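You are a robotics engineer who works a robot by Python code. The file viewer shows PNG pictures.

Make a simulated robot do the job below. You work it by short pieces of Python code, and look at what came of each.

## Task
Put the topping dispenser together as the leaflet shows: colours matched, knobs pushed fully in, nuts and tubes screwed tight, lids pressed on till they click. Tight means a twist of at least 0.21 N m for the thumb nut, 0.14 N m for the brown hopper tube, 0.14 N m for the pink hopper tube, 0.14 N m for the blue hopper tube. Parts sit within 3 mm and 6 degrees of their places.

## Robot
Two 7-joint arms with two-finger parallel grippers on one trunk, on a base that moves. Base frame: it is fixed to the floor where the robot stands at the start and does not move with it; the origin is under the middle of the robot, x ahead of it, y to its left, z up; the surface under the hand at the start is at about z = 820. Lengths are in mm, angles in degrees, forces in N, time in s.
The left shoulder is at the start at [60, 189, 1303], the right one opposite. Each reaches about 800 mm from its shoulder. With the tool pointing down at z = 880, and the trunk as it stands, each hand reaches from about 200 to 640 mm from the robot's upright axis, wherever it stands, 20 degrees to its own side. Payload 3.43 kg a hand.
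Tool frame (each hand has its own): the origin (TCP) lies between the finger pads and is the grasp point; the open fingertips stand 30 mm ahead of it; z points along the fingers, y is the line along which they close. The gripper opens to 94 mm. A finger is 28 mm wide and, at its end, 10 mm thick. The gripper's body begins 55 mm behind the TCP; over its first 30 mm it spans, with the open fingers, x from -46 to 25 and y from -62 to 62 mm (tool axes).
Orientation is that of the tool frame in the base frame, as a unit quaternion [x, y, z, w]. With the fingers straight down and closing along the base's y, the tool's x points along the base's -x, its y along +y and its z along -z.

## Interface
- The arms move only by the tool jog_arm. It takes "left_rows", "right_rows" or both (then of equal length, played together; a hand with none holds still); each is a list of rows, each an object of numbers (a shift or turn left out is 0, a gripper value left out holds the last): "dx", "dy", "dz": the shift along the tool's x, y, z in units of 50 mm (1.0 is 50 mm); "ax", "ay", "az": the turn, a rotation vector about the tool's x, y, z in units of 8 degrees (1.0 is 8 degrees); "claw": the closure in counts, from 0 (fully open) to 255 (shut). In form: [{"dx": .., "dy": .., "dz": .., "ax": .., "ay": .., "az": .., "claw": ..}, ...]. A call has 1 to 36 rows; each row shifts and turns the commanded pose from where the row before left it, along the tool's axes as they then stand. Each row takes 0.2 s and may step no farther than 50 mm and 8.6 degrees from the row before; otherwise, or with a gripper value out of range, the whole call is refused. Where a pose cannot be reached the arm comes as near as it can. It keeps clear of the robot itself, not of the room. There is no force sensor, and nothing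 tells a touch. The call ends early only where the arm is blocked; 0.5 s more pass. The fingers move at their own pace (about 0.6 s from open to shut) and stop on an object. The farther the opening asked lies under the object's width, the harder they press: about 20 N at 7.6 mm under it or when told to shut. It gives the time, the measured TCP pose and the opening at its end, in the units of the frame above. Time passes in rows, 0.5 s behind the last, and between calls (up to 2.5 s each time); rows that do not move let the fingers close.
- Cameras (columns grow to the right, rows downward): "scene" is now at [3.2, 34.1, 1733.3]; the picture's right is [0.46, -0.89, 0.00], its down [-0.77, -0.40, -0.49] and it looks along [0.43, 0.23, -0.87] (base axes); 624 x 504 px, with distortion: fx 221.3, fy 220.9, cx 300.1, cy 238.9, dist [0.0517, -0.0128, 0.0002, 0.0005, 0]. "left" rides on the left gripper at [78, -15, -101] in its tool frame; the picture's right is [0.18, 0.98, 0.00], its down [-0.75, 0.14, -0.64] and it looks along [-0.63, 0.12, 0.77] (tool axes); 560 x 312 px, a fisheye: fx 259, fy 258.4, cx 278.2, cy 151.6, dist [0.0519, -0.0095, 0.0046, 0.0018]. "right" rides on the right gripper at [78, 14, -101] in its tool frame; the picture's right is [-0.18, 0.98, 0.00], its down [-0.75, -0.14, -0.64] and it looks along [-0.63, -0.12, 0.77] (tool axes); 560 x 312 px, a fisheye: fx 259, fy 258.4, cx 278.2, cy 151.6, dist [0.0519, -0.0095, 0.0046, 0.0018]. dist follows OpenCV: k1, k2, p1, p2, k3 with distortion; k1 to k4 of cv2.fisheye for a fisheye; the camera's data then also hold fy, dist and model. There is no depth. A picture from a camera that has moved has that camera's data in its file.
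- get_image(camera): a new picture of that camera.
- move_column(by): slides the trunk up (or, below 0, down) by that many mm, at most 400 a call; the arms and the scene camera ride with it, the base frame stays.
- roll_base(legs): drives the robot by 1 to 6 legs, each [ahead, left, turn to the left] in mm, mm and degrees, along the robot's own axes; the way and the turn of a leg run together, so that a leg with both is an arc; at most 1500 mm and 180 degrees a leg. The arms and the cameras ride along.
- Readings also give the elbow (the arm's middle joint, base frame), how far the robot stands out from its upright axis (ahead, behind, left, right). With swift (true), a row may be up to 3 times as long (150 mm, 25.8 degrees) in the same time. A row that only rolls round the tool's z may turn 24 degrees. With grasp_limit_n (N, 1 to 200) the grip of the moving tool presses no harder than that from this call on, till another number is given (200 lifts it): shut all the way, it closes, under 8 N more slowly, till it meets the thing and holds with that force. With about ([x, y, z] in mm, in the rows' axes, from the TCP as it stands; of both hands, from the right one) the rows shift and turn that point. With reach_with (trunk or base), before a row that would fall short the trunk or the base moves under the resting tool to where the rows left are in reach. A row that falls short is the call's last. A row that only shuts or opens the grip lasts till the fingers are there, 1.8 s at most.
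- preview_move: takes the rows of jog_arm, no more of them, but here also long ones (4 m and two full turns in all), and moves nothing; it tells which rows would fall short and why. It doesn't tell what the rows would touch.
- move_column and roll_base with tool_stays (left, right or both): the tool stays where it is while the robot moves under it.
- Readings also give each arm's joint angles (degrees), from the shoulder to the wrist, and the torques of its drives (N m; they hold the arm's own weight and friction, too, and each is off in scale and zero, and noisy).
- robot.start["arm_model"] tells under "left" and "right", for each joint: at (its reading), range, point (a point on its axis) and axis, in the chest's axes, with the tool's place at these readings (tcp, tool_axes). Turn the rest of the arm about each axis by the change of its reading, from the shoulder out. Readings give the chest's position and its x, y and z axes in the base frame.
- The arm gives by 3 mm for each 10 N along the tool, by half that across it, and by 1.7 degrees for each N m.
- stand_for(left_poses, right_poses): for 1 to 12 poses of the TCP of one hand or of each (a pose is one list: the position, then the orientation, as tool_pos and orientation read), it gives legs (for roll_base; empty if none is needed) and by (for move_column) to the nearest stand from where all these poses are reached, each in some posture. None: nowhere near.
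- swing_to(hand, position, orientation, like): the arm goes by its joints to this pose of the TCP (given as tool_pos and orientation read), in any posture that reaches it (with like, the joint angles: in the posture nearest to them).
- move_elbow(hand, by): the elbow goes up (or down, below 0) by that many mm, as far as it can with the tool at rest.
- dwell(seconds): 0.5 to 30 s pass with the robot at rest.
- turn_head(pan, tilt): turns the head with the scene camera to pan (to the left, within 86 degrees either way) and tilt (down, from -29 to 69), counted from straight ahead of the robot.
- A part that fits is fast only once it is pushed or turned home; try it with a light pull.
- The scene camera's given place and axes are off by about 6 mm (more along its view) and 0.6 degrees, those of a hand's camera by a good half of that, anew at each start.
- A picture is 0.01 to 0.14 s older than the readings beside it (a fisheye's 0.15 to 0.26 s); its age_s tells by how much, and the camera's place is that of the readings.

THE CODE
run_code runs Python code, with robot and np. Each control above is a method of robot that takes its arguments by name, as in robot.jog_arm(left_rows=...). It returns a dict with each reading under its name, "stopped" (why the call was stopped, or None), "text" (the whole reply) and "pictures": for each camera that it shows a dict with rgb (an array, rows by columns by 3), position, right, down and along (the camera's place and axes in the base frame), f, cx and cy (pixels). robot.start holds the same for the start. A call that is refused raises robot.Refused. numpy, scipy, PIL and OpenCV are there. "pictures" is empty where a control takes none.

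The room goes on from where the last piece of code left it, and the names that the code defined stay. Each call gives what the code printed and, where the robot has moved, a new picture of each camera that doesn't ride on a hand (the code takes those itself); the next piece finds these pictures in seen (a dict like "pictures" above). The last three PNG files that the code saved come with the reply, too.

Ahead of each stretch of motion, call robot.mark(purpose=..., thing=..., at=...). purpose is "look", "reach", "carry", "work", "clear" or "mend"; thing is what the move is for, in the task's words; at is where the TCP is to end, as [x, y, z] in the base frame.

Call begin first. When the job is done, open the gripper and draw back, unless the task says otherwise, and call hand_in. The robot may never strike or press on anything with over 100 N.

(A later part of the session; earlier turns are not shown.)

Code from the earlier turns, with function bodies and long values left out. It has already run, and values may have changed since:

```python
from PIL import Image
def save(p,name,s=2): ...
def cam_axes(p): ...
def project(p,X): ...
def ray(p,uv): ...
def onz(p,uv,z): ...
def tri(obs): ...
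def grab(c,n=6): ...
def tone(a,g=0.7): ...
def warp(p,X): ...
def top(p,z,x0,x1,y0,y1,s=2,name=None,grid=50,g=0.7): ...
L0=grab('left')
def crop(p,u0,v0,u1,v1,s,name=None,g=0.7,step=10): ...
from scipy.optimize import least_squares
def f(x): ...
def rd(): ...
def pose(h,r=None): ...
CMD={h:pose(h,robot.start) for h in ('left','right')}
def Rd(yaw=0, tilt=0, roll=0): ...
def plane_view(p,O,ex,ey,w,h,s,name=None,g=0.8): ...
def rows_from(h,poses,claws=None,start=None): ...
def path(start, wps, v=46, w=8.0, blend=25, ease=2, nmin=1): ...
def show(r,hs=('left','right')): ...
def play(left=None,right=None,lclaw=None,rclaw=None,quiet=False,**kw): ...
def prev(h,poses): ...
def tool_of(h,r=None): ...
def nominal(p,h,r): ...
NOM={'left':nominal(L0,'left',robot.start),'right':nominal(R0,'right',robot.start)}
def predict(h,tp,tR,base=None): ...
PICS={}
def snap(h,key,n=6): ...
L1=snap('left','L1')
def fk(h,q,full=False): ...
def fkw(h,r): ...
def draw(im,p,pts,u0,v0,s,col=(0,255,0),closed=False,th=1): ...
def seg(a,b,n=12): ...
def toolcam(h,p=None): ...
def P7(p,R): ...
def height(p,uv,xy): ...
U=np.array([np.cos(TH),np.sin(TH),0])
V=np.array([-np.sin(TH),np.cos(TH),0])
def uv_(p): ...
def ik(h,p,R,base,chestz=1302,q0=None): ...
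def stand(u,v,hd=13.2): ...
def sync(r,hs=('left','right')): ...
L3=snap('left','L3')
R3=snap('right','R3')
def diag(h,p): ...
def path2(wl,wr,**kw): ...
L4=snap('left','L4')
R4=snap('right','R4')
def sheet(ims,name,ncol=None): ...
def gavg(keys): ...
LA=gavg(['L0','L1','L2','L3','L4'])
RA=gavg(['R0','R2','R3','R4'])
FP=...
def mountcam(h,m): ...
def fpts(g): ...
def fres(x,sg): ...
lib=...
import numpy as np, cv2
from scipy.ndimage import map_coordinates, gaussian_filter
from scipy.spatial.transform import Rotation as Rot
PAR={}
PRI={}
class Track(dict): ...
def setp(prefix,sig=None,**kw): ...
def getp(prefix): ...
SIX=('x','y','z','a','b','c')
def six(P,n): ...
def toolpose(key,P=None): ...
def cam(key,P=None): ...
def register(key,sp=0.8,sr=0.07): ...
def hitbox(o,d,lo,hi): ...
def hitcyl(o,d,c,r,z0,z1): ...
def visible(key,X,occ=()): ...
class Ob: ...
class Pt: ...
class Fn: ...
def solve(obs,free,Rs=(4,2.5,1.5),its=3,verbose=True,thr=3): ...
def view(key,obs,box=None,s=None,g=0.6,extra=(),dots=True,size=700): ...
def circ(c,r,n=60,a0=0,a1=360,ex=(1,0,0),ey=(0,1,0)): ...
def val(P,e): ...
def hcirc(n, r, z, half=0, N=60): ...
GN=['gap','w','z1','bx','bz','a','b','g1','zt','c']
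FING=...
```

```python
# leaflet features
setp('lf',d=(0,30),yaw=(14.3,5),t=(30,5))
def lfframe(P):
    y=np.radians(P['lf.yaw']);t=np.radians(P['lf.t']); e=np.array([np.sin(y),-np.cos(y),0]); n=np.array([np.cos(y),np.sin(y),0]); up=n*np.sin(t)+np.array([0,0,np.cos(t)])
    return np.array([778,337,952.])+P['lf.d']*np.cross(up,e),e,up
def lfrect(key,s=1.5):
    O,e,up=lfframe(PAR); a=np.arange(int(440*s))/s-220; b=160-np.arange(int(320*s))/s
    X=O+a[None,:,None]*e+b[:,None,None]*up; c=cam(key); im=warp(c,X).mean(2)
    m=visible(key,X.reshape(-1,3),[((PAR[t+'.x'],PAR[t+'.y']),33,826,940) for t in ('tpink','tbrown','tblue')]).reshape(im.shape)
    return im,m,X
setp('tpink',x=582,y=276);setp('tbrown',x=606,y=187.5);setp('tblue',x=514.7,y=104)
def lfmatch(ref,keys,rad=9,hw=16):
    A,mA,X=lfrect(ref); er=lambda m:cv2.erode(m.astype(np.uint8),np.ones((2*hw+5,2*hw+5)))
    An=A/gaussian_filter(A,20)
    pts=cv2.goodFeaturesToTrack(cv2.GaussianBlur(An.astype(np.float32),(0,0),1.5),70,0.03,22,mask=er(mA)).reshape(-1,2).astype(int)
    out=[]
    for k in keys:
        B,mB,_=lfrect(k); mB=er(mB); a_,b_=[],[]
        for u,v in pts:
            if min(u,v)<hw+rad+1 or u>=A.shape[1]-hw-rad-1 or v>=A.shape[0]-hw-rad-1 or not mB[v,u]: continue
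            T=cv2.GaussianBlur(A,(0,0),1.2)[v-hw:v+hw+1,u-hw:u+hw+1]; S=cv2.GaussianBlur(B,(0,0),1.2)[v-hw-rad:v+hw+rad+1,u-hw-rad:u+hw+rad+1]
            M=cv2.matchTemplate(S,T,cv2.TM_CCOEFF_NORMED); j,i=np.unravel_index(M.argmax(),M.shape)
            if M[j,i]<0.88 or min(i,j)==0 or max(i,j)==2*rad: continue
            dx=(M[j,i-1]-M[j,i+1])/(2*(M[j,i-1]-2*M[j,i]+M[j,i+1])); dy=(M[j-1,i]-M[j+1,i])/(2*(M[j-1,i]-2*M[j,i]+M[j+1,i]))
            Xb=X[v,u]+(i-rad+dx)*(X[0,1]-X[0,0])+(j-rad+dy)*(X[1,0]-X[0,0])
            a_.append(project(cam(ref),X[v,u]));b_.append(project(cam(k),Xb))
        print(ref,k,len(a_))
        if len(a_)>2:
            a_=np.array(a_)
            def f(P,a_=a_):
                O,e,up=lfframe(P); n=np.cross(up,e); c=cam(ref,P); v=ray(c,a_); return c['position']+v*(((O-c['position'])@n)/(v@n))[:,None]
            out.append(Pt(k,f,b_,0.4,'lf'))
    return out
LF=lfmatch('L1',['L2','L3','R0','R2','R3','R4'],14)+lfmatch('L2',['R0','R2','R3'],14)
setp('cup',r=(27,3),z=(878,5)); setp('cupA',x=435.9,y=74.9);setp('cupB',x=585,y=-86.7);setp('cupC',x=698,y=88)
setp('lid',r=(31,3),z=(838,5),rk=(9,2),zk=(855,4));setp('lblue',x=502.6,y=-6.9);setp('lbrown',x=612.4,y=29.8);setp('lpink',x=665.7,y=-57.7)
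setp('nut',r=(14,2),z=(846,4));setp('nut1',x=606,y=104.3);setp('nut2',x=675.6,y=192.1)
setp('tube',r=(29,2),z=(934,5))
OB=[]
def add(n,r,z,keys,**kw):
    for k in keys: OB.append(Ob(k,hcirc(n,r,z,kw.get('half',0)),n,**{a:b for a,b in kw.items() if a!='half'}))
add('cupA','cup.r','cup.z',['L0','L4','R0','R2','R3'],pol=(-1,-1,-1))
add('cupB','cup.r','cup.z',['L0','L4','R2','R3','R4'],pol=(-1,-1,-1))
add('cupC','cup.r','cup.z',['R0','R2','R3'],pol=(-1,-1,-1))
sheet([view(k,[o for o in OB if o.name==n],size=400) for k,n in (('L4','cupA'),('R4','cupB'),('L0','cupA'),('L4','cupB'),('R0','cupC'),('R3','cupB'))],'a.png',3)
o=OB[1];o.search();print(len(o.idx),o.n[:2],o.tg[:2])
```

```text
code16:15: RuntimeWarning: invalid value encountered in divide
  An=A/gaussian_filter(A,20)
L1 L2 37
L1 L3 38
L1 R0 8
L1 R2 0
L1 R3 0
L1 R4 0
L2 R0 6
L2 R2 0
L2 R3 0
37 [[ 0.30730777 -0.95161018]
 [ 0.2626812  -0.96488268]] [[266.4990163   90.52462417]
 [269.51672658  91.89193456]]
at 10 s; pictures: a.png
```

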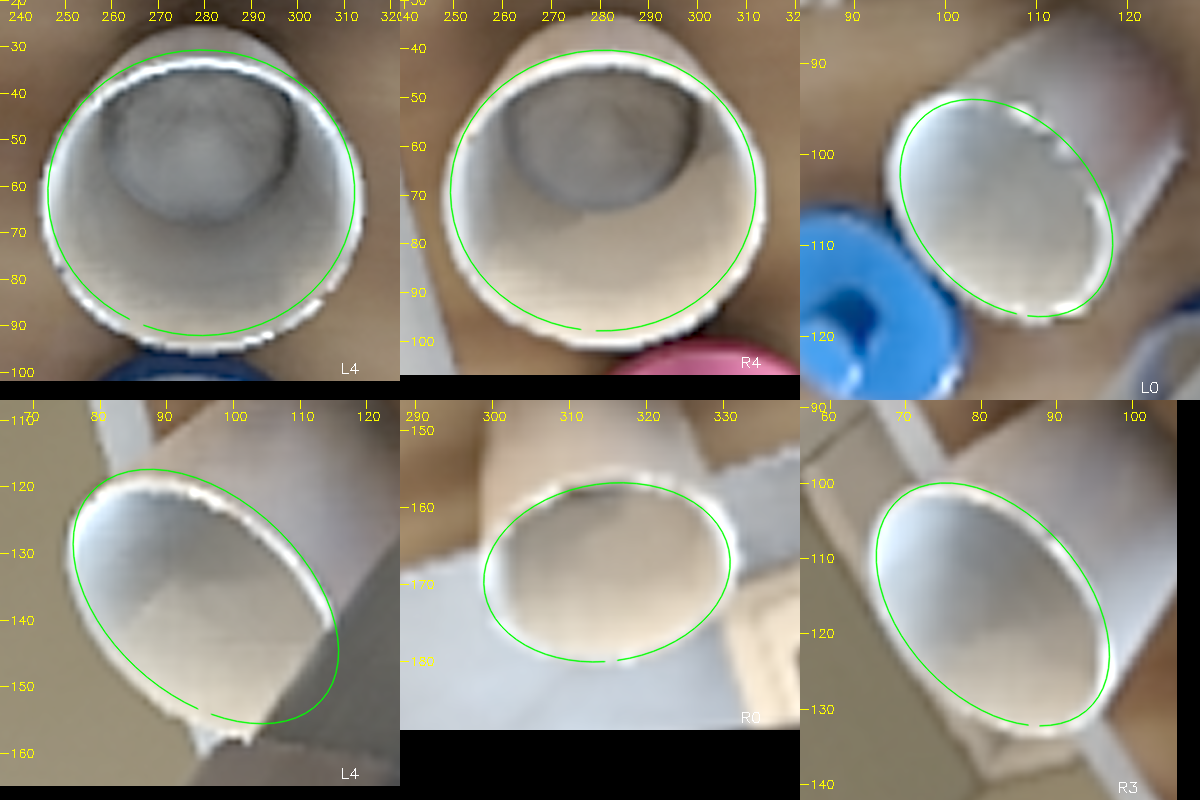

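```python
OB=[]
add('cupA','cup.r','cup.z',['L0','L4','R0','R2','R3'],pol=(1,1,1))
add('cupB','cup.r','cup.z',['L0','L4','R2','R3','R4'],pol=(1,1,1))
add('cupC','cup.r','cup.z',['R0','R2','R3'],pol=(1,1,1))
setp('lid',r=(31,3),z=(834,6))
add('lblue','lid.r','lid.z',['L0','L4','R0','R2','R3'],half=-1,pol=(-1,0,1))
add('lpink','lid.r','lid.z',['R0','R2','R3','R4'],half=-1,pol=(1,0,1))
add('lblue','lid.rk','lid.zk',['L0','R0','R2','R3'],half=1,pol=(1,1,1),R=2)
add('lpink','lid.rk','lid.zk',['R0','R2','R3','R4'],half=1,pol=(1,1,1),R=2)
add('lbrown','lid.rk','lid.zk',['R0','R2','R3','R4'],half=1,pol=(1,1,1),R=2)
add('nut1','nut.r','nut.z',['R0','R2','R3','R4'],half=-1,pol=(-1,-0.6,0))
add('nut2','nut.r','nut.z',['R2','R4'],half=-1,pol=(-1,-0.6,0))
setp('nut',rh=(4,1))
add('nut1','nut.rh','nut.z',['R0','R2','R3','R4'],pol=(-1,-1,-1),R=1.5)
add('nut2','nut.rh','nut.z',['R4'],pol=(-1,-1,-1),R=1.5)
add('tblue','tube.r','tube.z',['L4','R0','R2','R3'],pol=(1,1,1),R=2)
add('tbrown','tube.r','tube.z',['R2','R3','R4'],pol=(1,1,1),R=2)
add('tpink','tube.r','tube.z',['R0','R2','R3'],pol=(1,1,1),R=2)
HK=['L0','L1','L2','L3','L4','R0','R2','R3','R4']
parts=['cup','cupA','cupB','cupC','lid','lblue','lpink','lbrown','nut','nut1','nut2','tube','tblue','tbrown','tpink']
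solve(OB,parts,Rs=(5,3),verbose=False)
solve(OB+LF+FING,parts+HK+['mleft','mright','g','lf'],Rs=(3,2,1.5));
sheet([view(k,OB,box=(40,0,560,200),s=3) for k in ('R3','R4')],'a.png',1)
sheet([view(k,OB,box=(40,0,560,200),s=3) for k in ('R0','L4')],'b.png',1)
```

```text
cup r=28.43(0.09) z=879.86(1.06)
cupA x=435.50(0.71) y=74.72(0.39)
cupB x=584.91(0.85) y=-86.53(0.60)
cupC x=693.18(1.10) y=88.10(0.46)
lid r=29.68(0.30) z=841.51(1.23) rk=9.43(0.32) zk=855.40(1.22)
lblue x=499.41(0.78) y=-6.41(0.52)
lpink x=663.73(1.05) y=-58.41(0.61)
lbrown x=612.32(0.95) y=28.51(0.55)
nut r=13.77(0.23) z=846.95(1.14) rh=3.45(0.17)
nut1 x=604.94(0.91) y=103.60(0.44)
nut2 x=675.03(1.13) y=191.71(0.72)
tube r=29.66(0.08) z=940.55(0.96)
tblue x=513.21(0.72) y=104.48(0.36)
tbrown x=601.19(0.85) y=187.38(0.45)
tpink x=573.49(0.87) y=275.30(0.62)
L0 x=0.59(0.67) y=-0.16(0.68) z=0.73(0.72) a=-0.05(0.06) b=-0.06(0.07) c=0.03(0.06)
L1 x=0.08(0.51) y=0.34(0.57) z=0.22(0.51) a=-0.04(0.05) b=-0.02(0.06) c=0.01(0.05)
L2 x=-0.12(0.49) y=0.53(0.57) z=-0.86(0.49) a=0.02(0.05) b=0.02(0.07) c=0.03(0.06)
L3 x=-0.91(0.49) y=-0.53(0.56) z=0.01(0.49) a=0.03(0.06) b=0.03(0.07) c=-0.03(0.06)
L4 x=-1.79(0.42) y=-1.13(0.41) z=0.64(0.44) a=0.04(0.06) b=0.02(0.07) c=0.02(0.06)
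R0 x=0.06(0.39) y=-0.04(0.41) z=0.16(0.46) a=-0.00(0.05) b=-0.03(0.06) c=-0.04(0.05)
R2 x=1.69(0.39) y=0.88(0.44) z=-1.39(0.46) a=-0.01(0.05) b=0.04(0.06) c=-0.00(0.05)
R3 x=0.60(0.37) y=0.20(0.42) z=1.23(0.41) a=0.07(0.05) b=0.01(0.05) c=-0.01(0.05)
R4 x=-0.16(0.50) y=-0.09(0.59) z=-1.15(0.48) a=-0.01(0.06) b=0.05(0.06) c=-0.01(0.06)
mleft x=-2.46(0.56) y=3.23(0.24) z=1.43(0.87) a=-0.10(0.07) b=0.34(0.11) c=-0.00(0.07)
mright x=2.31(0.57) y=-0.65(0.24) z=-2.71(0.90) a=-0.24(0.06) b=0.12(0.10) c=-0.12(0.07)
g gap=47.92(0.34) w=13.89(0.13) z1=3.77(0.54) bx=24.54(0.47) bz=-64.28(0.73) a=39.25(0.44) b=21.55(0.24) g1=47.53(0.36) zt=29.95(0.48) c=0.01(0.10)
lf d=-1.34(2.16) yaw=16.18(0.24) t=30.04(0.27)
at 10 s; pictures: a.png, b.png
```

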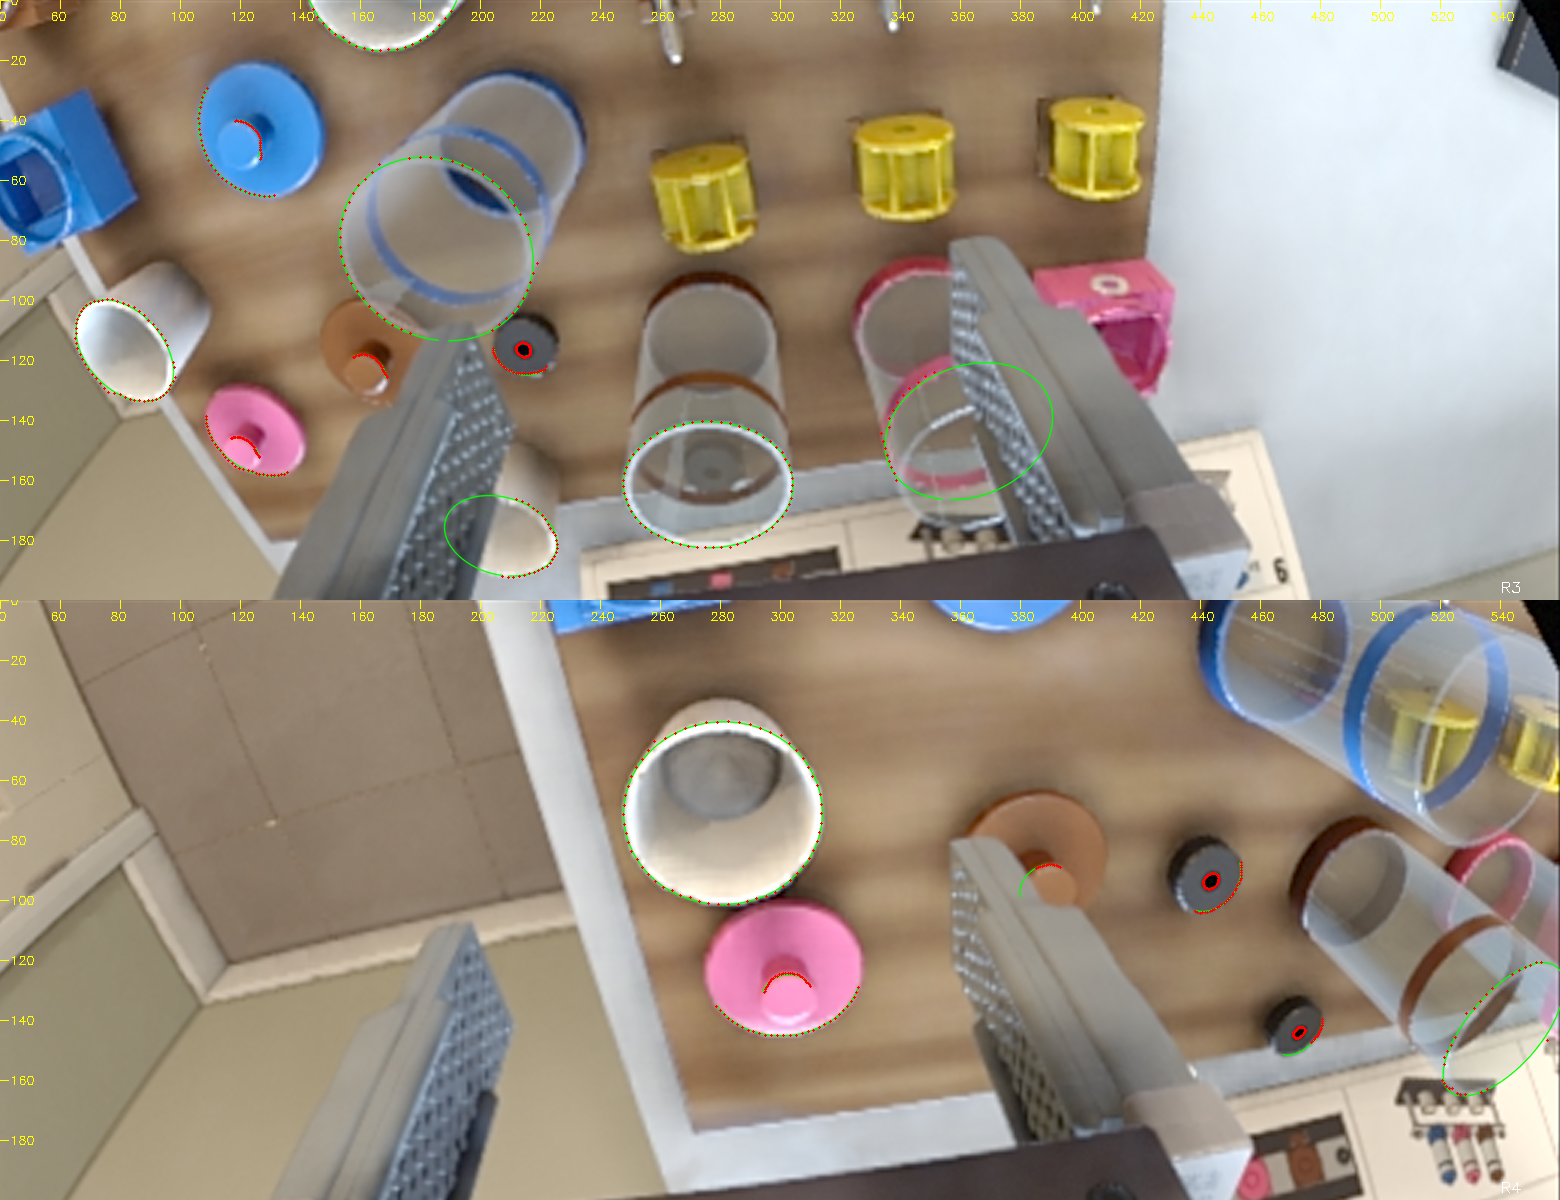

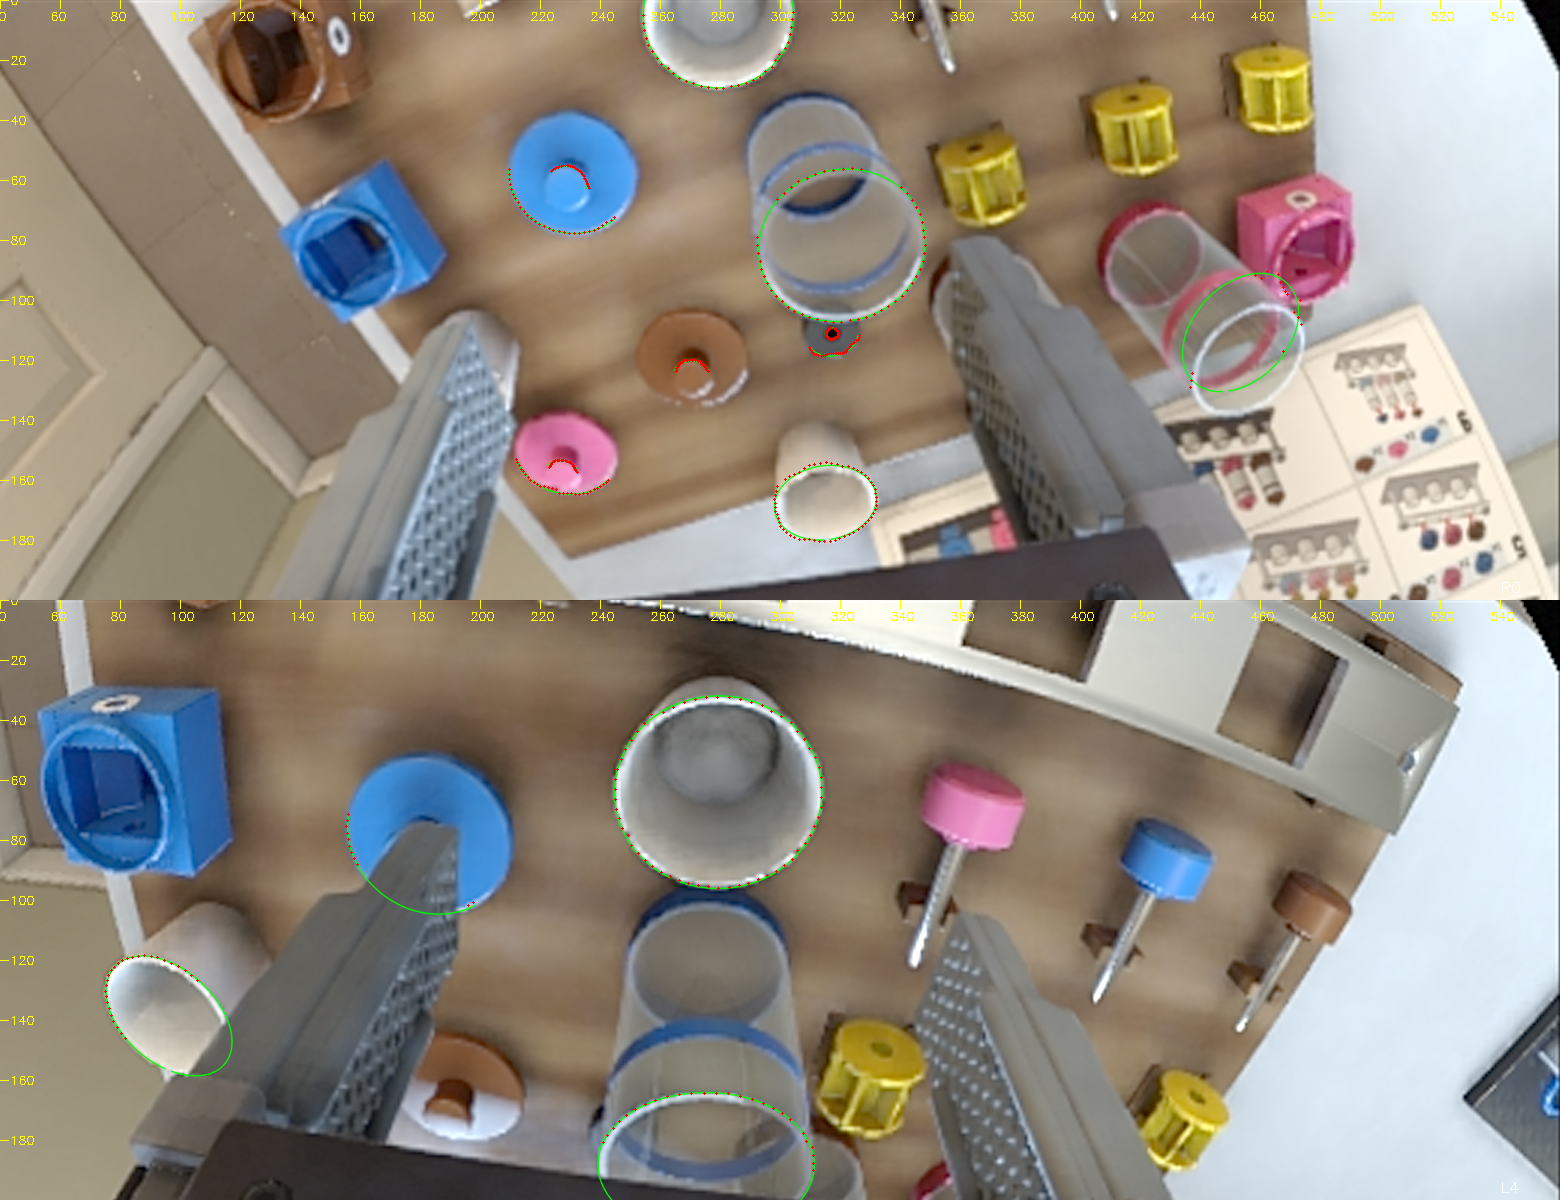

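```python
def settrue(h,key): 
    old=CMD[h]; CMD[h]=toolpose(key); print('settrue',h,np.round(CMD[h][0]-old[0],2),np.round(np.degrees((CMD[h][1]*old[1].inv()).as_rotvec()),2))
settrue('left','L4');settrue('right','R4')
def cl(w): return float(np.clip(255*(1-w/94.),0,255))
pl,pr=path2([([435.5,74.7,892],Rd(13))],[([584.9,-86.5,892],Rd(13))],v=35)
robot.mark(purpose='reach',thing='cups',at=[435.5,74.7,892])
n=len(pl)
r=play(left=pl+[pl[-1]],right=pr+[pr[-1]],lclaw=[cl(78)]+[None]*(n-1)+[255],rclaw=[cl(78)]+[None]*(n-1)+[255],grasp_limit_n=12)
def snap2(h,key,n=6):
    p=snap(h,key,n); register(key); 
    if h!='scene': print(key,'tool-cmd',np.round(p['tool'][0]-p['cmd'][0],1),'camtcp-cmd',np.round(p['campos_tcp']-p['cmd'][0],1),'fk-cmd',np.round(fkw(h,rd())[0]-p['cmd'][0],1))
    return p
snap2('left','L5');snap2('right','R5')
sheet([view('L5',[],box=(120,0,440,220),s=2.5,extra=[circ([435.5,74.7,879.9],28.4)]),view('R5',[],box=(120,0,440,220),s=2.5,extra=[circ([584.9,-86.5,879.9],28.4)])],'a.png')
```

```text
settrue left [ 0.82 -2.98 -1.75] [ 0.12  0.21 -0.08]
settrue right [ 0.54 -1.   -0.11] [-0.16  0.13 -0.01]
t 12.6 stopped None base [50.7, 12.6, 12.9] chest [56.8, 14.1, 1254.2]
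left [437.1  77.3 892.3] err [1.6 2.6 0.3] rot [-0.1  -0.13  0.33] w 54.7 q [-33.3, 61.5, 7.0, 99.9, 0.0, 11.4, 33.5] tq [0.07, -13.76, -7.49, -2.17, 0.07, -0.15, 0.09]
right [584.5 -85.4 892.9] err [-0.4  1.1  0.9] rot [ 0.35 -0.07 -0.03] w 53.0 q [3.8, 55.7, 25.6, 75.3, 0.7, 23.1, -4.4] tq [-1.8, -10.77, -7.93, -4.45, 0.31, 0.1, 0.0]
L5 tool-cmd [1.6 2.6 0.3] camtcp-cmd [ 2.3  1.4 -0.7] fk-cmd [0.3 0.8 0.8]
R5 tool-cmd [-0.4  1.1  0.9] camtcp-cmd [ 0.2  0.3 -0.3] fk-cmd [-1.  -0.8  1.3]
at 13 s; pictures: scene, a.png
```

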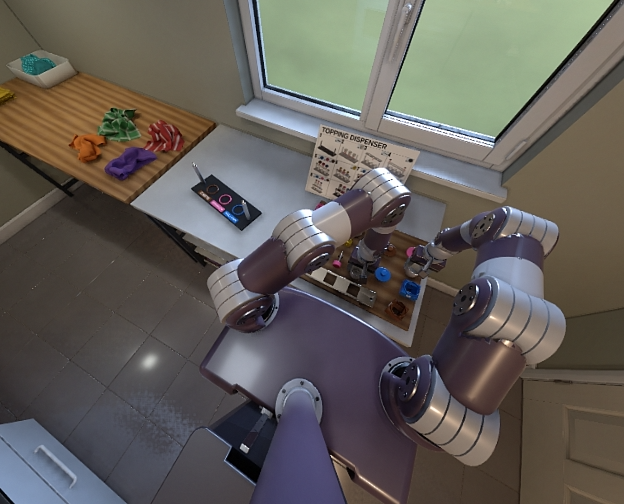

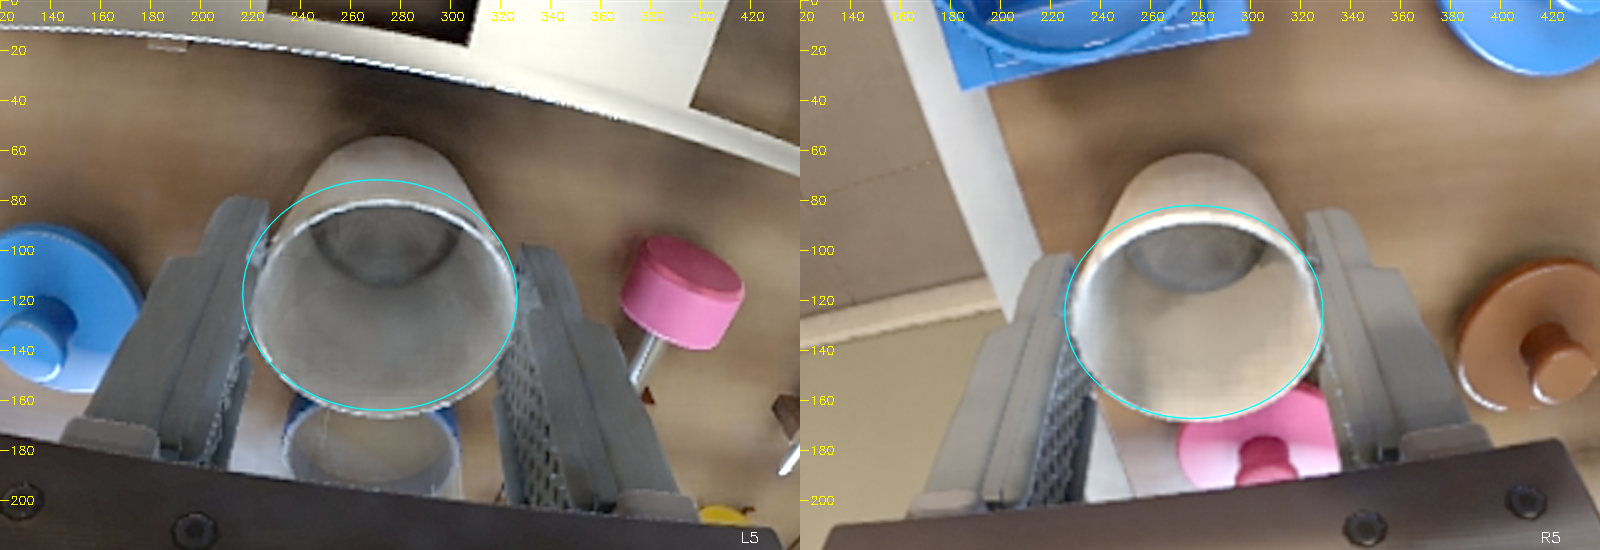

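```python
def Ob_res(s,P):
    if len(s.idx)==0: return np.zeros(0)
    c=cam(s.key,P); b=P[s.bias] if getattr(s,'bias',None) else 0
    return (((project(c,s.pts(P,c)[s.idx])-s.tg)*s.n).sum(1)-b)*s.wt
Ob.res=Ob_res
setp('bias',cup=(0.3,0.4),tube=(0.3,0.4))
OB=[o for o in OB if o.name!='tpink']
setp('cupA2',x=437,y=76);setp('cupB2',x=585,y=-86)
add('cupA2','cup.r','cup.z',['L5'],pol=(1,1,1));add('cupB2','cup.r','cup.z',['R5'],pol=(1,1,1))
add('lblue','lid.r','lid.z',['R5','L5'],half=-1,pol=(-1,0,1))
add('lbrown','lid.rk','lid.zk',['R5'],half=1,pol=(1,1,1))
for o in OB:
    if o.name.startswith('cup'): o.bias='bias.cup'
    if o.name.startswith('t'): o.bias='bias.tube'
solve([o for o in OB if o.key in('L5','R5')],['cupA2','cupB2'],Rs=(8,5,3))
parts=['cup','cupA','cupB','cupC','cupA2','cupB2','lid','lblue','lpink','lbrown','nut','nut1','nut2','tube','tblue','tbrown','bias']
HK+=['L5','R5']
solve(OB+LF+FING,parts+HK+['mleft','mright','g','lf'],Rs=(4,3,2,1.5));
def fingerlines(key):
    tp,tR=toolpose(key); g=PAR['g.gap']-(93.9-PICS[key]['width'])/2; w=PAR['g.w']; out=[]
    for s in(-1,1): out.append(tp+tR.apply(np.vstack([seg([w,s*g,4],[w,s*g,30]),seg([w,s*g,30],[-w,s*g,30])])))
    return out
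sheet([view(k,OB,box=(190,45,370,190),s=4.5,extra=fingerlines(k)) for k in ('L5','R5')],'a.png')
```

```text
cupA2 x=438.35(0.07) y=76.64(0.10)
cupB2 x=586.35(0.06) y=-85.62(0.09)
cup r=27.56(0.13) z=880.11(0.98)
cupA x=436.56(0.66) y=74.60(0.35)
cupB x=585.88(0.77) y=-86.42(0.49)
cupC x=694.35(0.98) y=87.67(0.43)
cupA2 x=437.63(0.75) y=77.35(0.47)
cupB2 x=584.97(0.79) y=-85.11(0.54)
lid r=29.39(0.28) z=842.34(1.09) rk=9.66(0.27) zk=856.28(1.07)
lblue x=500.52(0.70) y=-6.31(0.40)
lpink x=664.77(0.92) y=-58.40(0.51)
lbrown x=613.35(0.83) y=28.62(0.43)
nut r=13.78(0.23) z=846.77(1.05) rh=3.45(0.17)
nut1 x=606.34(0.84) y=103.30(0.41)
nut2 x=676.74(1.05) y=191.63(0.69)
tube r=28.79(0.22) z=940.41(0.91)
tblue x=513.84(0.67) y=104.24(0.34)
tbrown x=601.97(0.79) y=187.12(0.43)
bias cup=0.67(0.09) tube=0.80(0.19)
L0 x=0.32(0.66) y=0.04(0.67) z=0.63(0.71) a=-0.04(0.06) b=-0.05(0.06) c=0.01(0.06)
L1 x=-0.10(0.52) y=0.33(0.57) z=0.29(0.50) a=-0.01(0.05) b=-0.01(0.06) c=0.00(0.05)
L2 x=-0.08(0.49) y=0.52(0.57) z=-0.79(0.49) a=0.00(0.05) b=0.02(0.07) c=0.03(0.06)
L3 x=-0.66(0.49) y=-0.50(0.56) z=0.02(0.49) a=0.02(0.05) b=0.02(0.07) c=-0.02(0.06)
L4 x=-1.01(0.37) y=-1.11(0.36) z=0.18(0.38) a=-0.01(0.06) b=-0.02(0.07) c=0.02(0.06)
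R0 x=0.04(0.37) y=-0.15(0.39) z=0.05(0.45) a=0.01(0.06) b=-0.04(0.06) c=-0.08(0.05)
R2 x=1.38(0.39) y=0.51(0.42) z=-0.84(0.46) a=-0.02(0.05) b=0.04(0.06) c=0.03(0.05)
R3 x=0.63(0.35) y=-0.21(0.40) z=1.41(0.40) a=0.02(0.05) b=0.00(0.05) c=0.03(0.05)
R4 x=0.67(0.42) y=-0.04(0.49) z=-1.67(0.43) a=0.00(0.06) b=0.03(0.06) c=-0.01(0.06)
L5 x=-0.80(0.54) y=0.17(0.43) z=1.00(0.42) a=0.04(0.07) b=0.01(0.07) c=-0.01(0.07)
R5 x=-0.40(0.46) y=0.45(0.54) z=-0.73(0.42) a=0.03(0.07) b=0.02(0.07) c=-0.02(0.07)
mleft x=-2.18(0.56) y=3.47(0.23) z=2.36(0.85) a=-0.05(0.07) b=0.06(0.10) c=0.07(0.07)
mright x=2.52(0.57) y=-0.73(0.24) z=-1.71(0.88) a=-0.24(0.06) b=-0.14(0.09) c=-0.13(0.07)
g gap=47.68(0.33) w=13.86(0.13) z1=4.07(0.53) bx=25.03(0.48) bz=-63.86(0.72) a=38.93(0.43) b=21.37(0.24) g1=47.36(0.35) zt=29.93(0.48) c=0.05(0.10)
lf d=-0.25(2.13) yaw=16.08(0.24) t=29.76(0.26)
at 13 s; pictures: a.png
```

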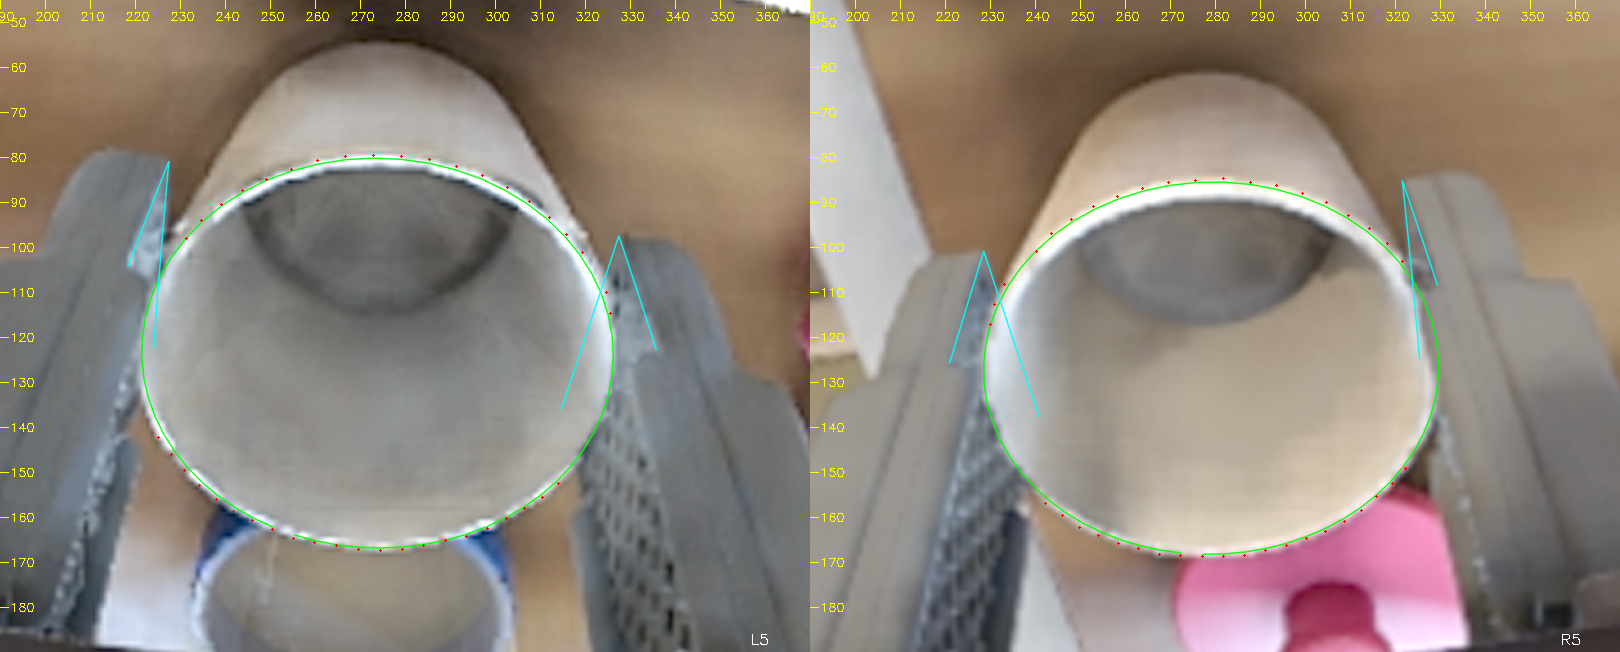

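```python
for h,k in (('left','L5'),('right','R5')):
    p=grab(h,3); print(h,p['position']-PICS[k]['position'],np.abs(p['rgb']-PICS[k]['rgb']).mean(), toolpose(k)[0])
    a=p['rgb'].mean(2)[:75].astype(np.float64);b=PICS[k]['rgb'].mean(2)[:75].astype(np.float64); print(cv2.phaseCorrelate(a,b))
top(cam('L0'),830,250,450,560,980,3.5,'a.png');
for v in (670,):
    print(ik('left',[348,869,960],Rd(-35,0),stand(55,v),1254),ik('left',[348,869,895],Rd(-35,0),stand(55,v),1254),ik('right',[347,676,895],Rd(40,0),stand(55,v),1254))
```

```text
left [0. 0. 0.] 0.9323836 [436.66113776  76.86267896 892.79102997]
((-0.0004322843398654186, 0.49780043892770465), 0.9970665080557441)
right [0. 0. 0.] 2.8199384 [584.3998524  -85.36147101 891.5887485 ]
((-0.008234777799032145, 0.49979354676770527), 0.9999861810798913)
(array([-12.,  47.,  23.,  83.,   0.,  28., -36.]), 0.0) (array([-12.,  57.,  24.,  76.,   0.,  23., -36.]), 0.0) (array([-15.,  50.,  29.,  85.,  -0.,  16., -12.]), 0.0)
at 13 s; pictures: a.png
```

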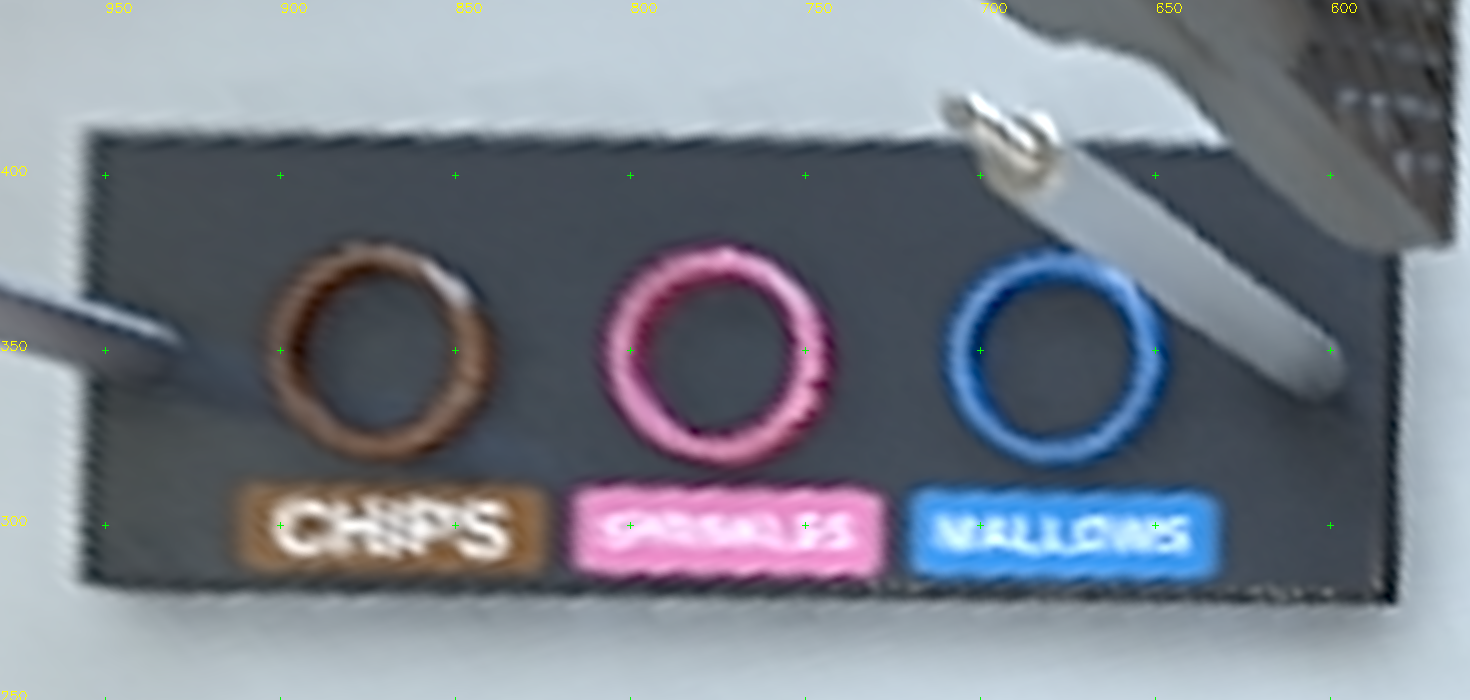

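```python
for h,k in (('left','L5'),('right','R5')): CMD[h]=((CMD[h][0]+toolpose(k)[0])/2,CMD[h][1])
DV=670
tl=np.array([349,869,1040])-DV*V; tr=np.array([348,677,1040])-DV*V
pl,pr=path2([(CMD['left'][0]+[0,0,135],Rd(10)),(tl,Rd(-20))],[(CMD['right'][0]+[0,0,135],Rd(15)),(tr,Rd(30))],blend=35)
r=robot.preview_move(left_rows=rows_from('left',pl),right_rows=rows_from('right',pr)); print(r['text'])
robot.mark(purpose='carry',thing='cups',at=[349,869,1040])
r=play(left=pl,right=pr)
snap2('left','L6');snap2('right','R6')
def leg_to(u,v,hd=13.2):
    r=rd(); C=np.array(r['chest axes']); h0=np.degrees(np.arctan2(C[0,1],C[0,0]))
    b=(np.array(r['robot x, y, heading'][:2])+ 2*(np.array(r['chest position'][:2])-2*C[0,:2]))/3
    d=(u*U+v*V)[:2]-b; t=hd-h0
    if abs(t)<0.6: t=0
    a=np.radians(h0+t/2); print('at',uv_(b),'heading',round(h0,2))
    return [float(d[0]*np.cos(a)+d[1]*np.sin(a)),float(-d[0]*np.sin(a)+d[1]*np.cos(a)),float(t)]
leg=leg_to(55,DV); print(leg)
r=robot.roll_base(legs=[leg]); sync(r); show(r); leg_to(55,DV)
snap2('left','L7');snap2('right','R7');snap2('scene','S7')
sheet([view(k,[],box=(0,0,560,200),s=3) for k in ('L7','R7')],'a.png',1)
sheet([view(k,[],box=(0,0,560,200),s=3) for k in ('L6','R6')],'b.png',1)
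```

```text
every row is in reach
t 15.3 stopped None base [50.7, 12.6, 12.9] chest [55.4, 15.3, 1254.1]
left [ 501.9  218.9 1038.5] err [-0.1  2.2 -1.5] rot [-0.17 -0.32  0.42] w 54.7 q [-12.2, 44.9, 0.9, 100.6, 0.2, 33.2, -20.7] tq [-0.07, -13.26, -8.55, -3.98, 0.06, -0.1, 0.07]
right [ 500.7   25.6 1041.6] err [-0.3  0.9  1.6] rot [ 0.17 -0.19 -0.09] w 52.8 q [-14.6, 27.0, 26.2, 96.5, 0.0, 30.0, -2.3] tq [-2.21, -8.19, -8.35, -5.32, 0.2, 0.15, 0.03]
L6 tool-cmd [-0.1  2.2 -1.5] camtcp-cmd [1.1 1.6 1.7] fk-cmd [-2.2  0.2  1.4]
R6 tool-cmd [-0.3  0.9  1.6] camtcp-cmd [-0.9 -0.6  2.1] fk-cmd [-2.8 -2.   1.8]
at [54.  2.] heading 13.02
[-1.4608655494129152, 668.2678764756802, 0.0]
t 19.4 stopped None base [-101.4, 664.2, 13.3] chest [-97.4, 666.3, 1254.0]
left [ 347.7  870.8 1039.4] err [0. 0. 0.] rot [0. 0. 0.] w 0.2 q [-12.2, 45.1, 0.9, 100.4, 0.3, 33.4, -20.7] tq [-0.16, -12.91, -8.54, -4.09, 0.04, -0.06, 0.05]
right [ 346.4  676.2 1041.8] err [0. 0. 0.] rot [0. 0. 0.] w 52.8 q [-14.6, 27.0, 26.1, 96.5, 0.0, 30.0, -2.3] tq [-2.07, -8.08, -8.07, -5.58, 0.14, 0.28, 0.09]
at [ 55. 671.] heading 13.19
L7 tool-cmd [0. 0. 0.] camtcp-cmd [ 0.9 -1.1  0.3] fk-cmd [-1.3 -2.   1. ]
R7 tool-cmd [0. 0. 0.] camtcp-cmd [ 0.6  1.  -0.1] fk-cmd [-0.5 -1.1  0.5]
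at 19 s; pictures: scene, a.png, b.png
```

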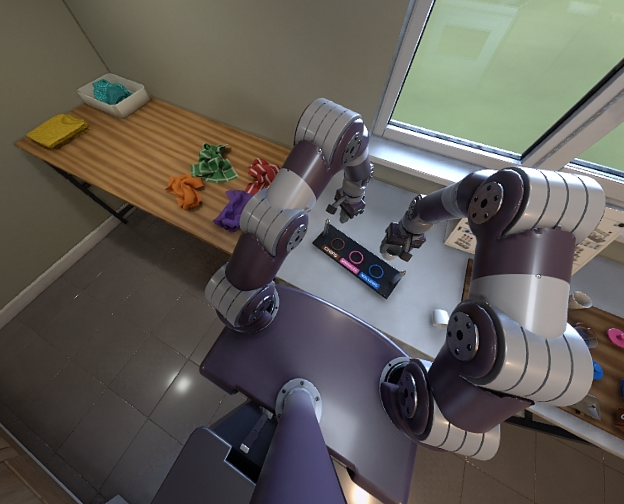

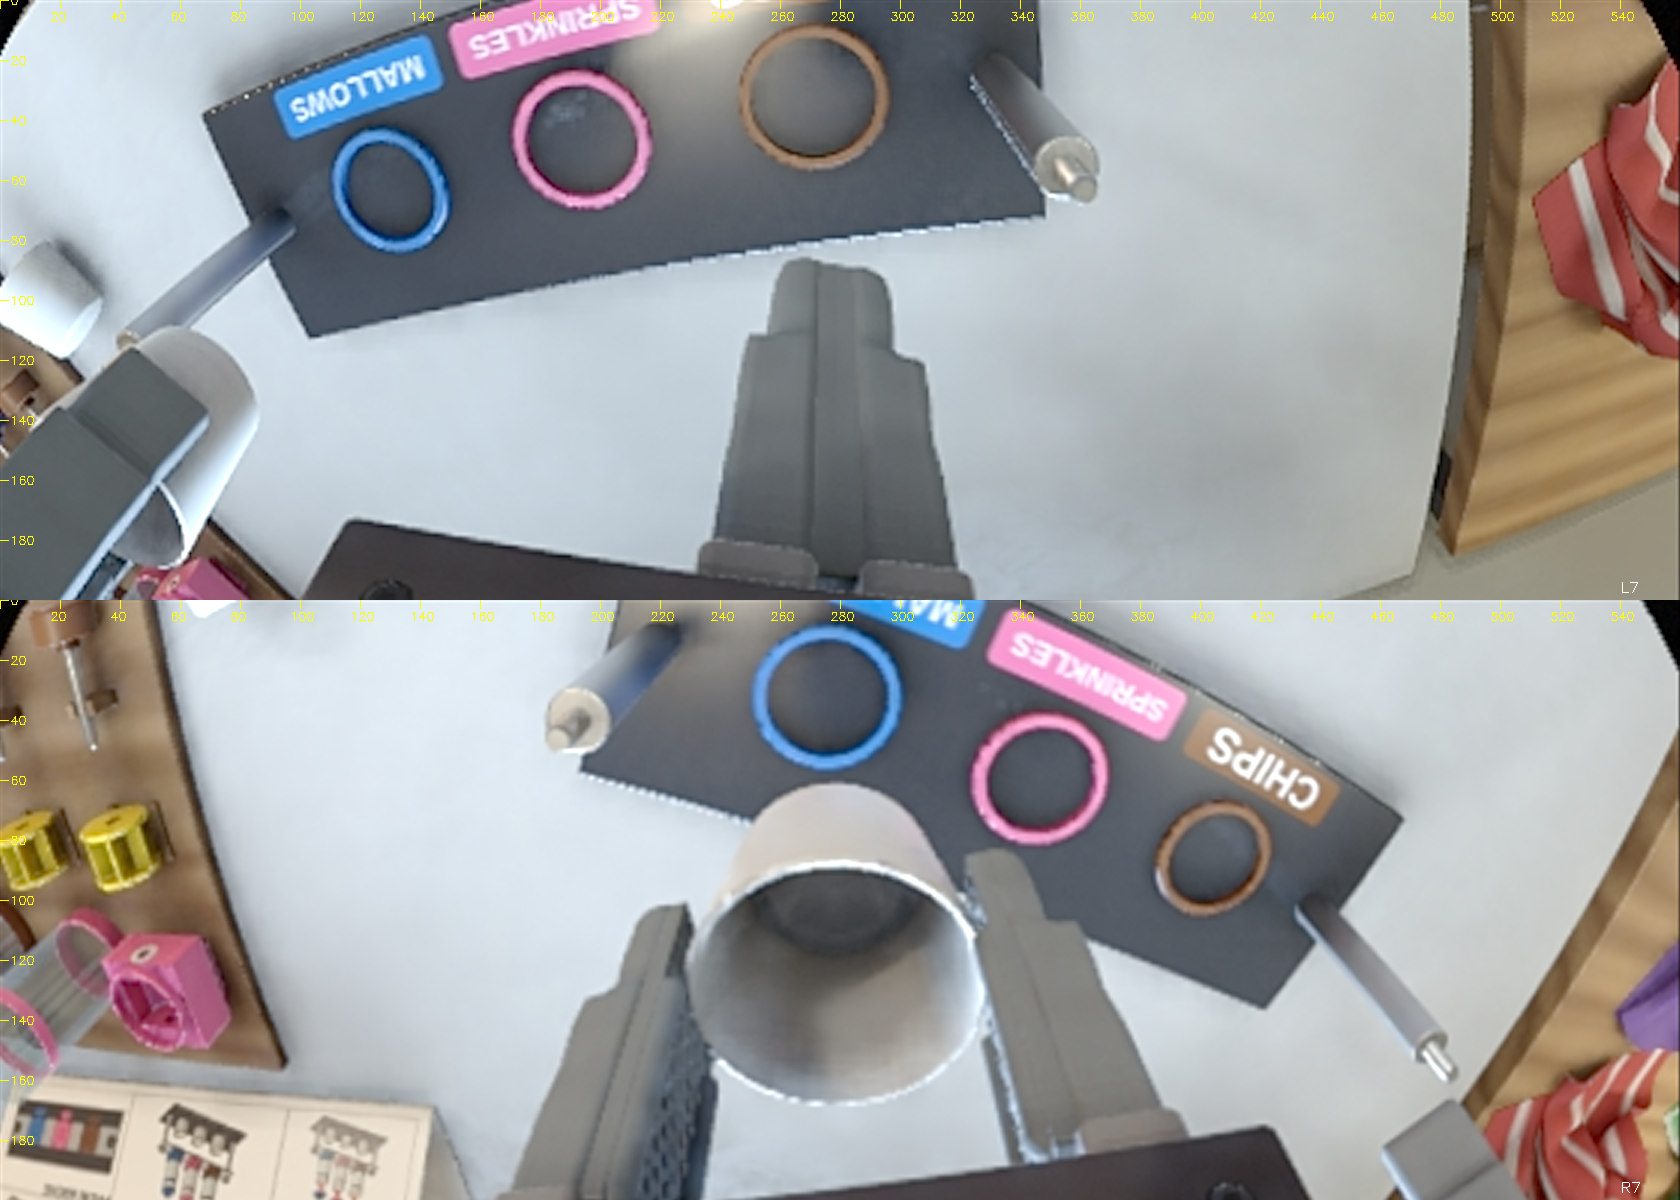

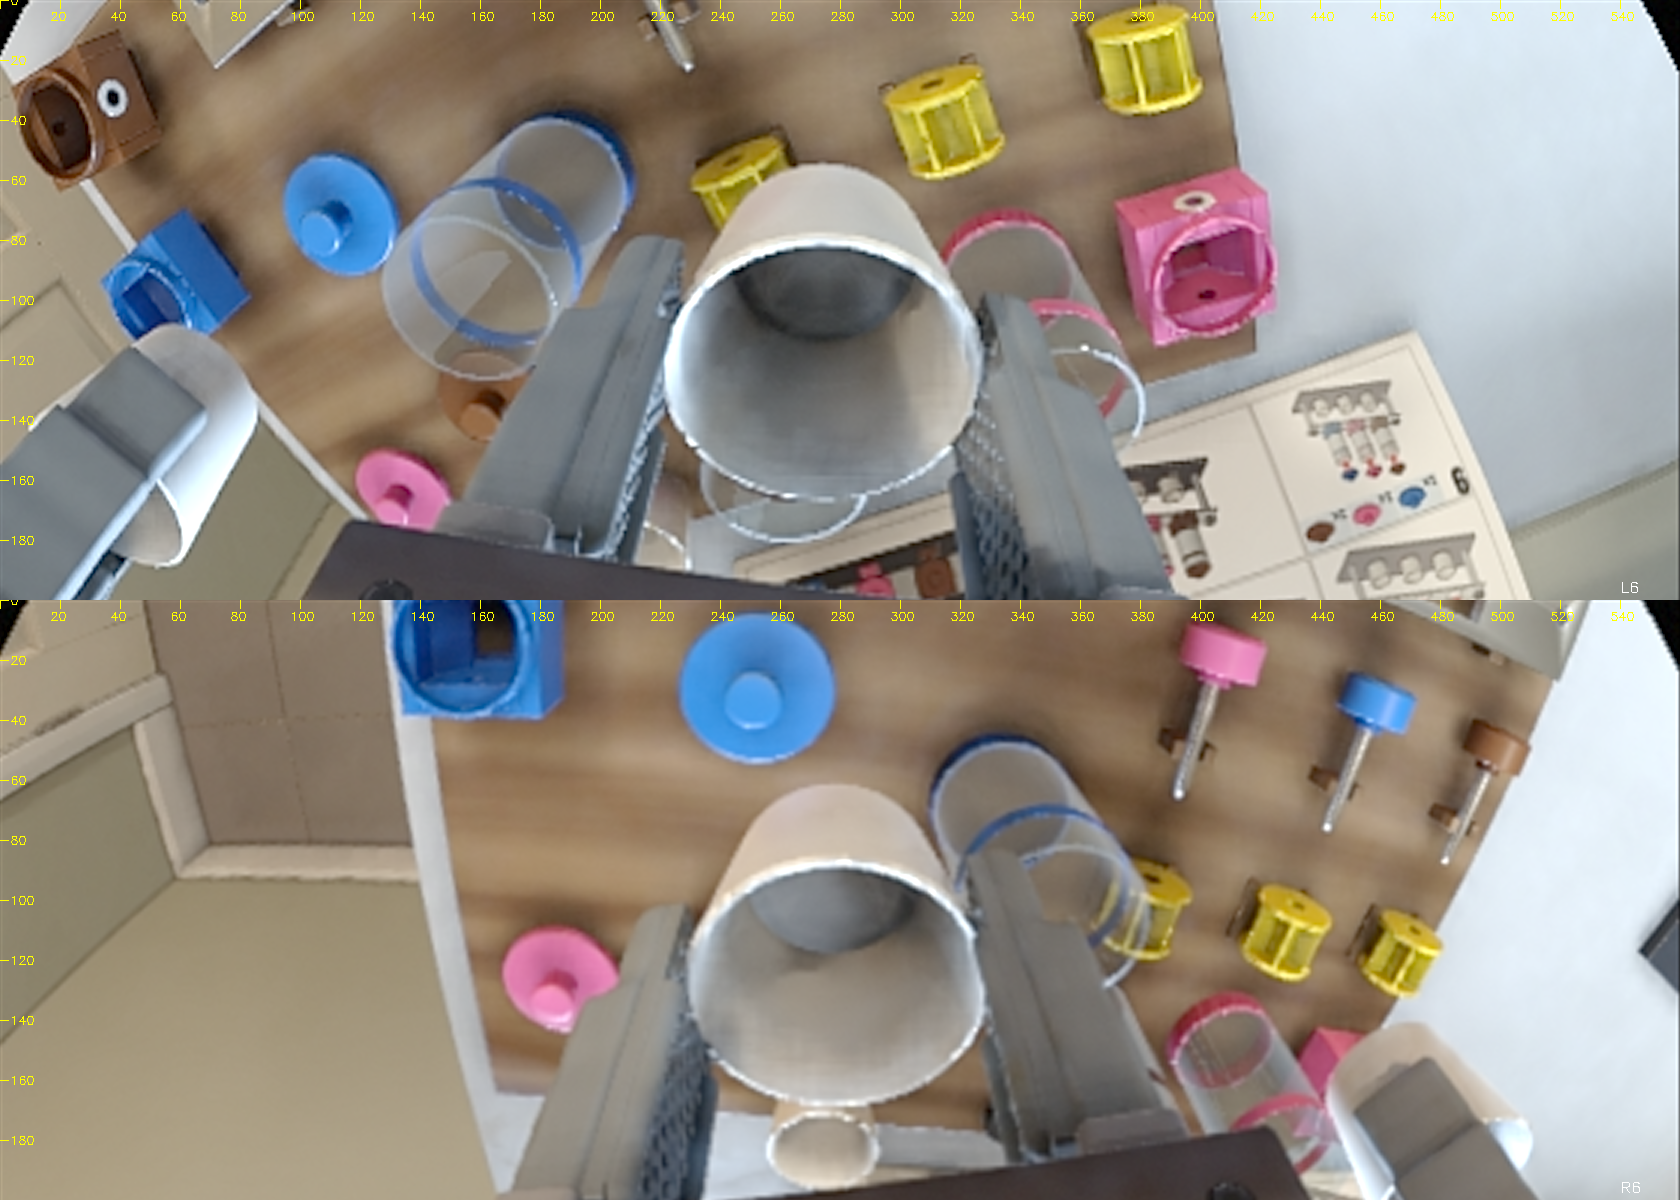

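```python
S7=PICS['S7']
sheet([crop(S7,415,295,470,345,12),crop(PICS['L7'],0,60,70,140,8)],'a.png')
top(cam('L7'),845,220,420,280,520,4,'b.png',grid=20)
crop(PICS['R7'],0,0,140,200,5,'c.png')
print(onz(S7,(440,317),845),onz(cam('L7'),(15,100),845))
```

```text
[337.30760311 420.85916514 845.        ] [328.76553997 408.68704368 845.        ]
at 19 s; pictures: a.png, b.png, c.png
```

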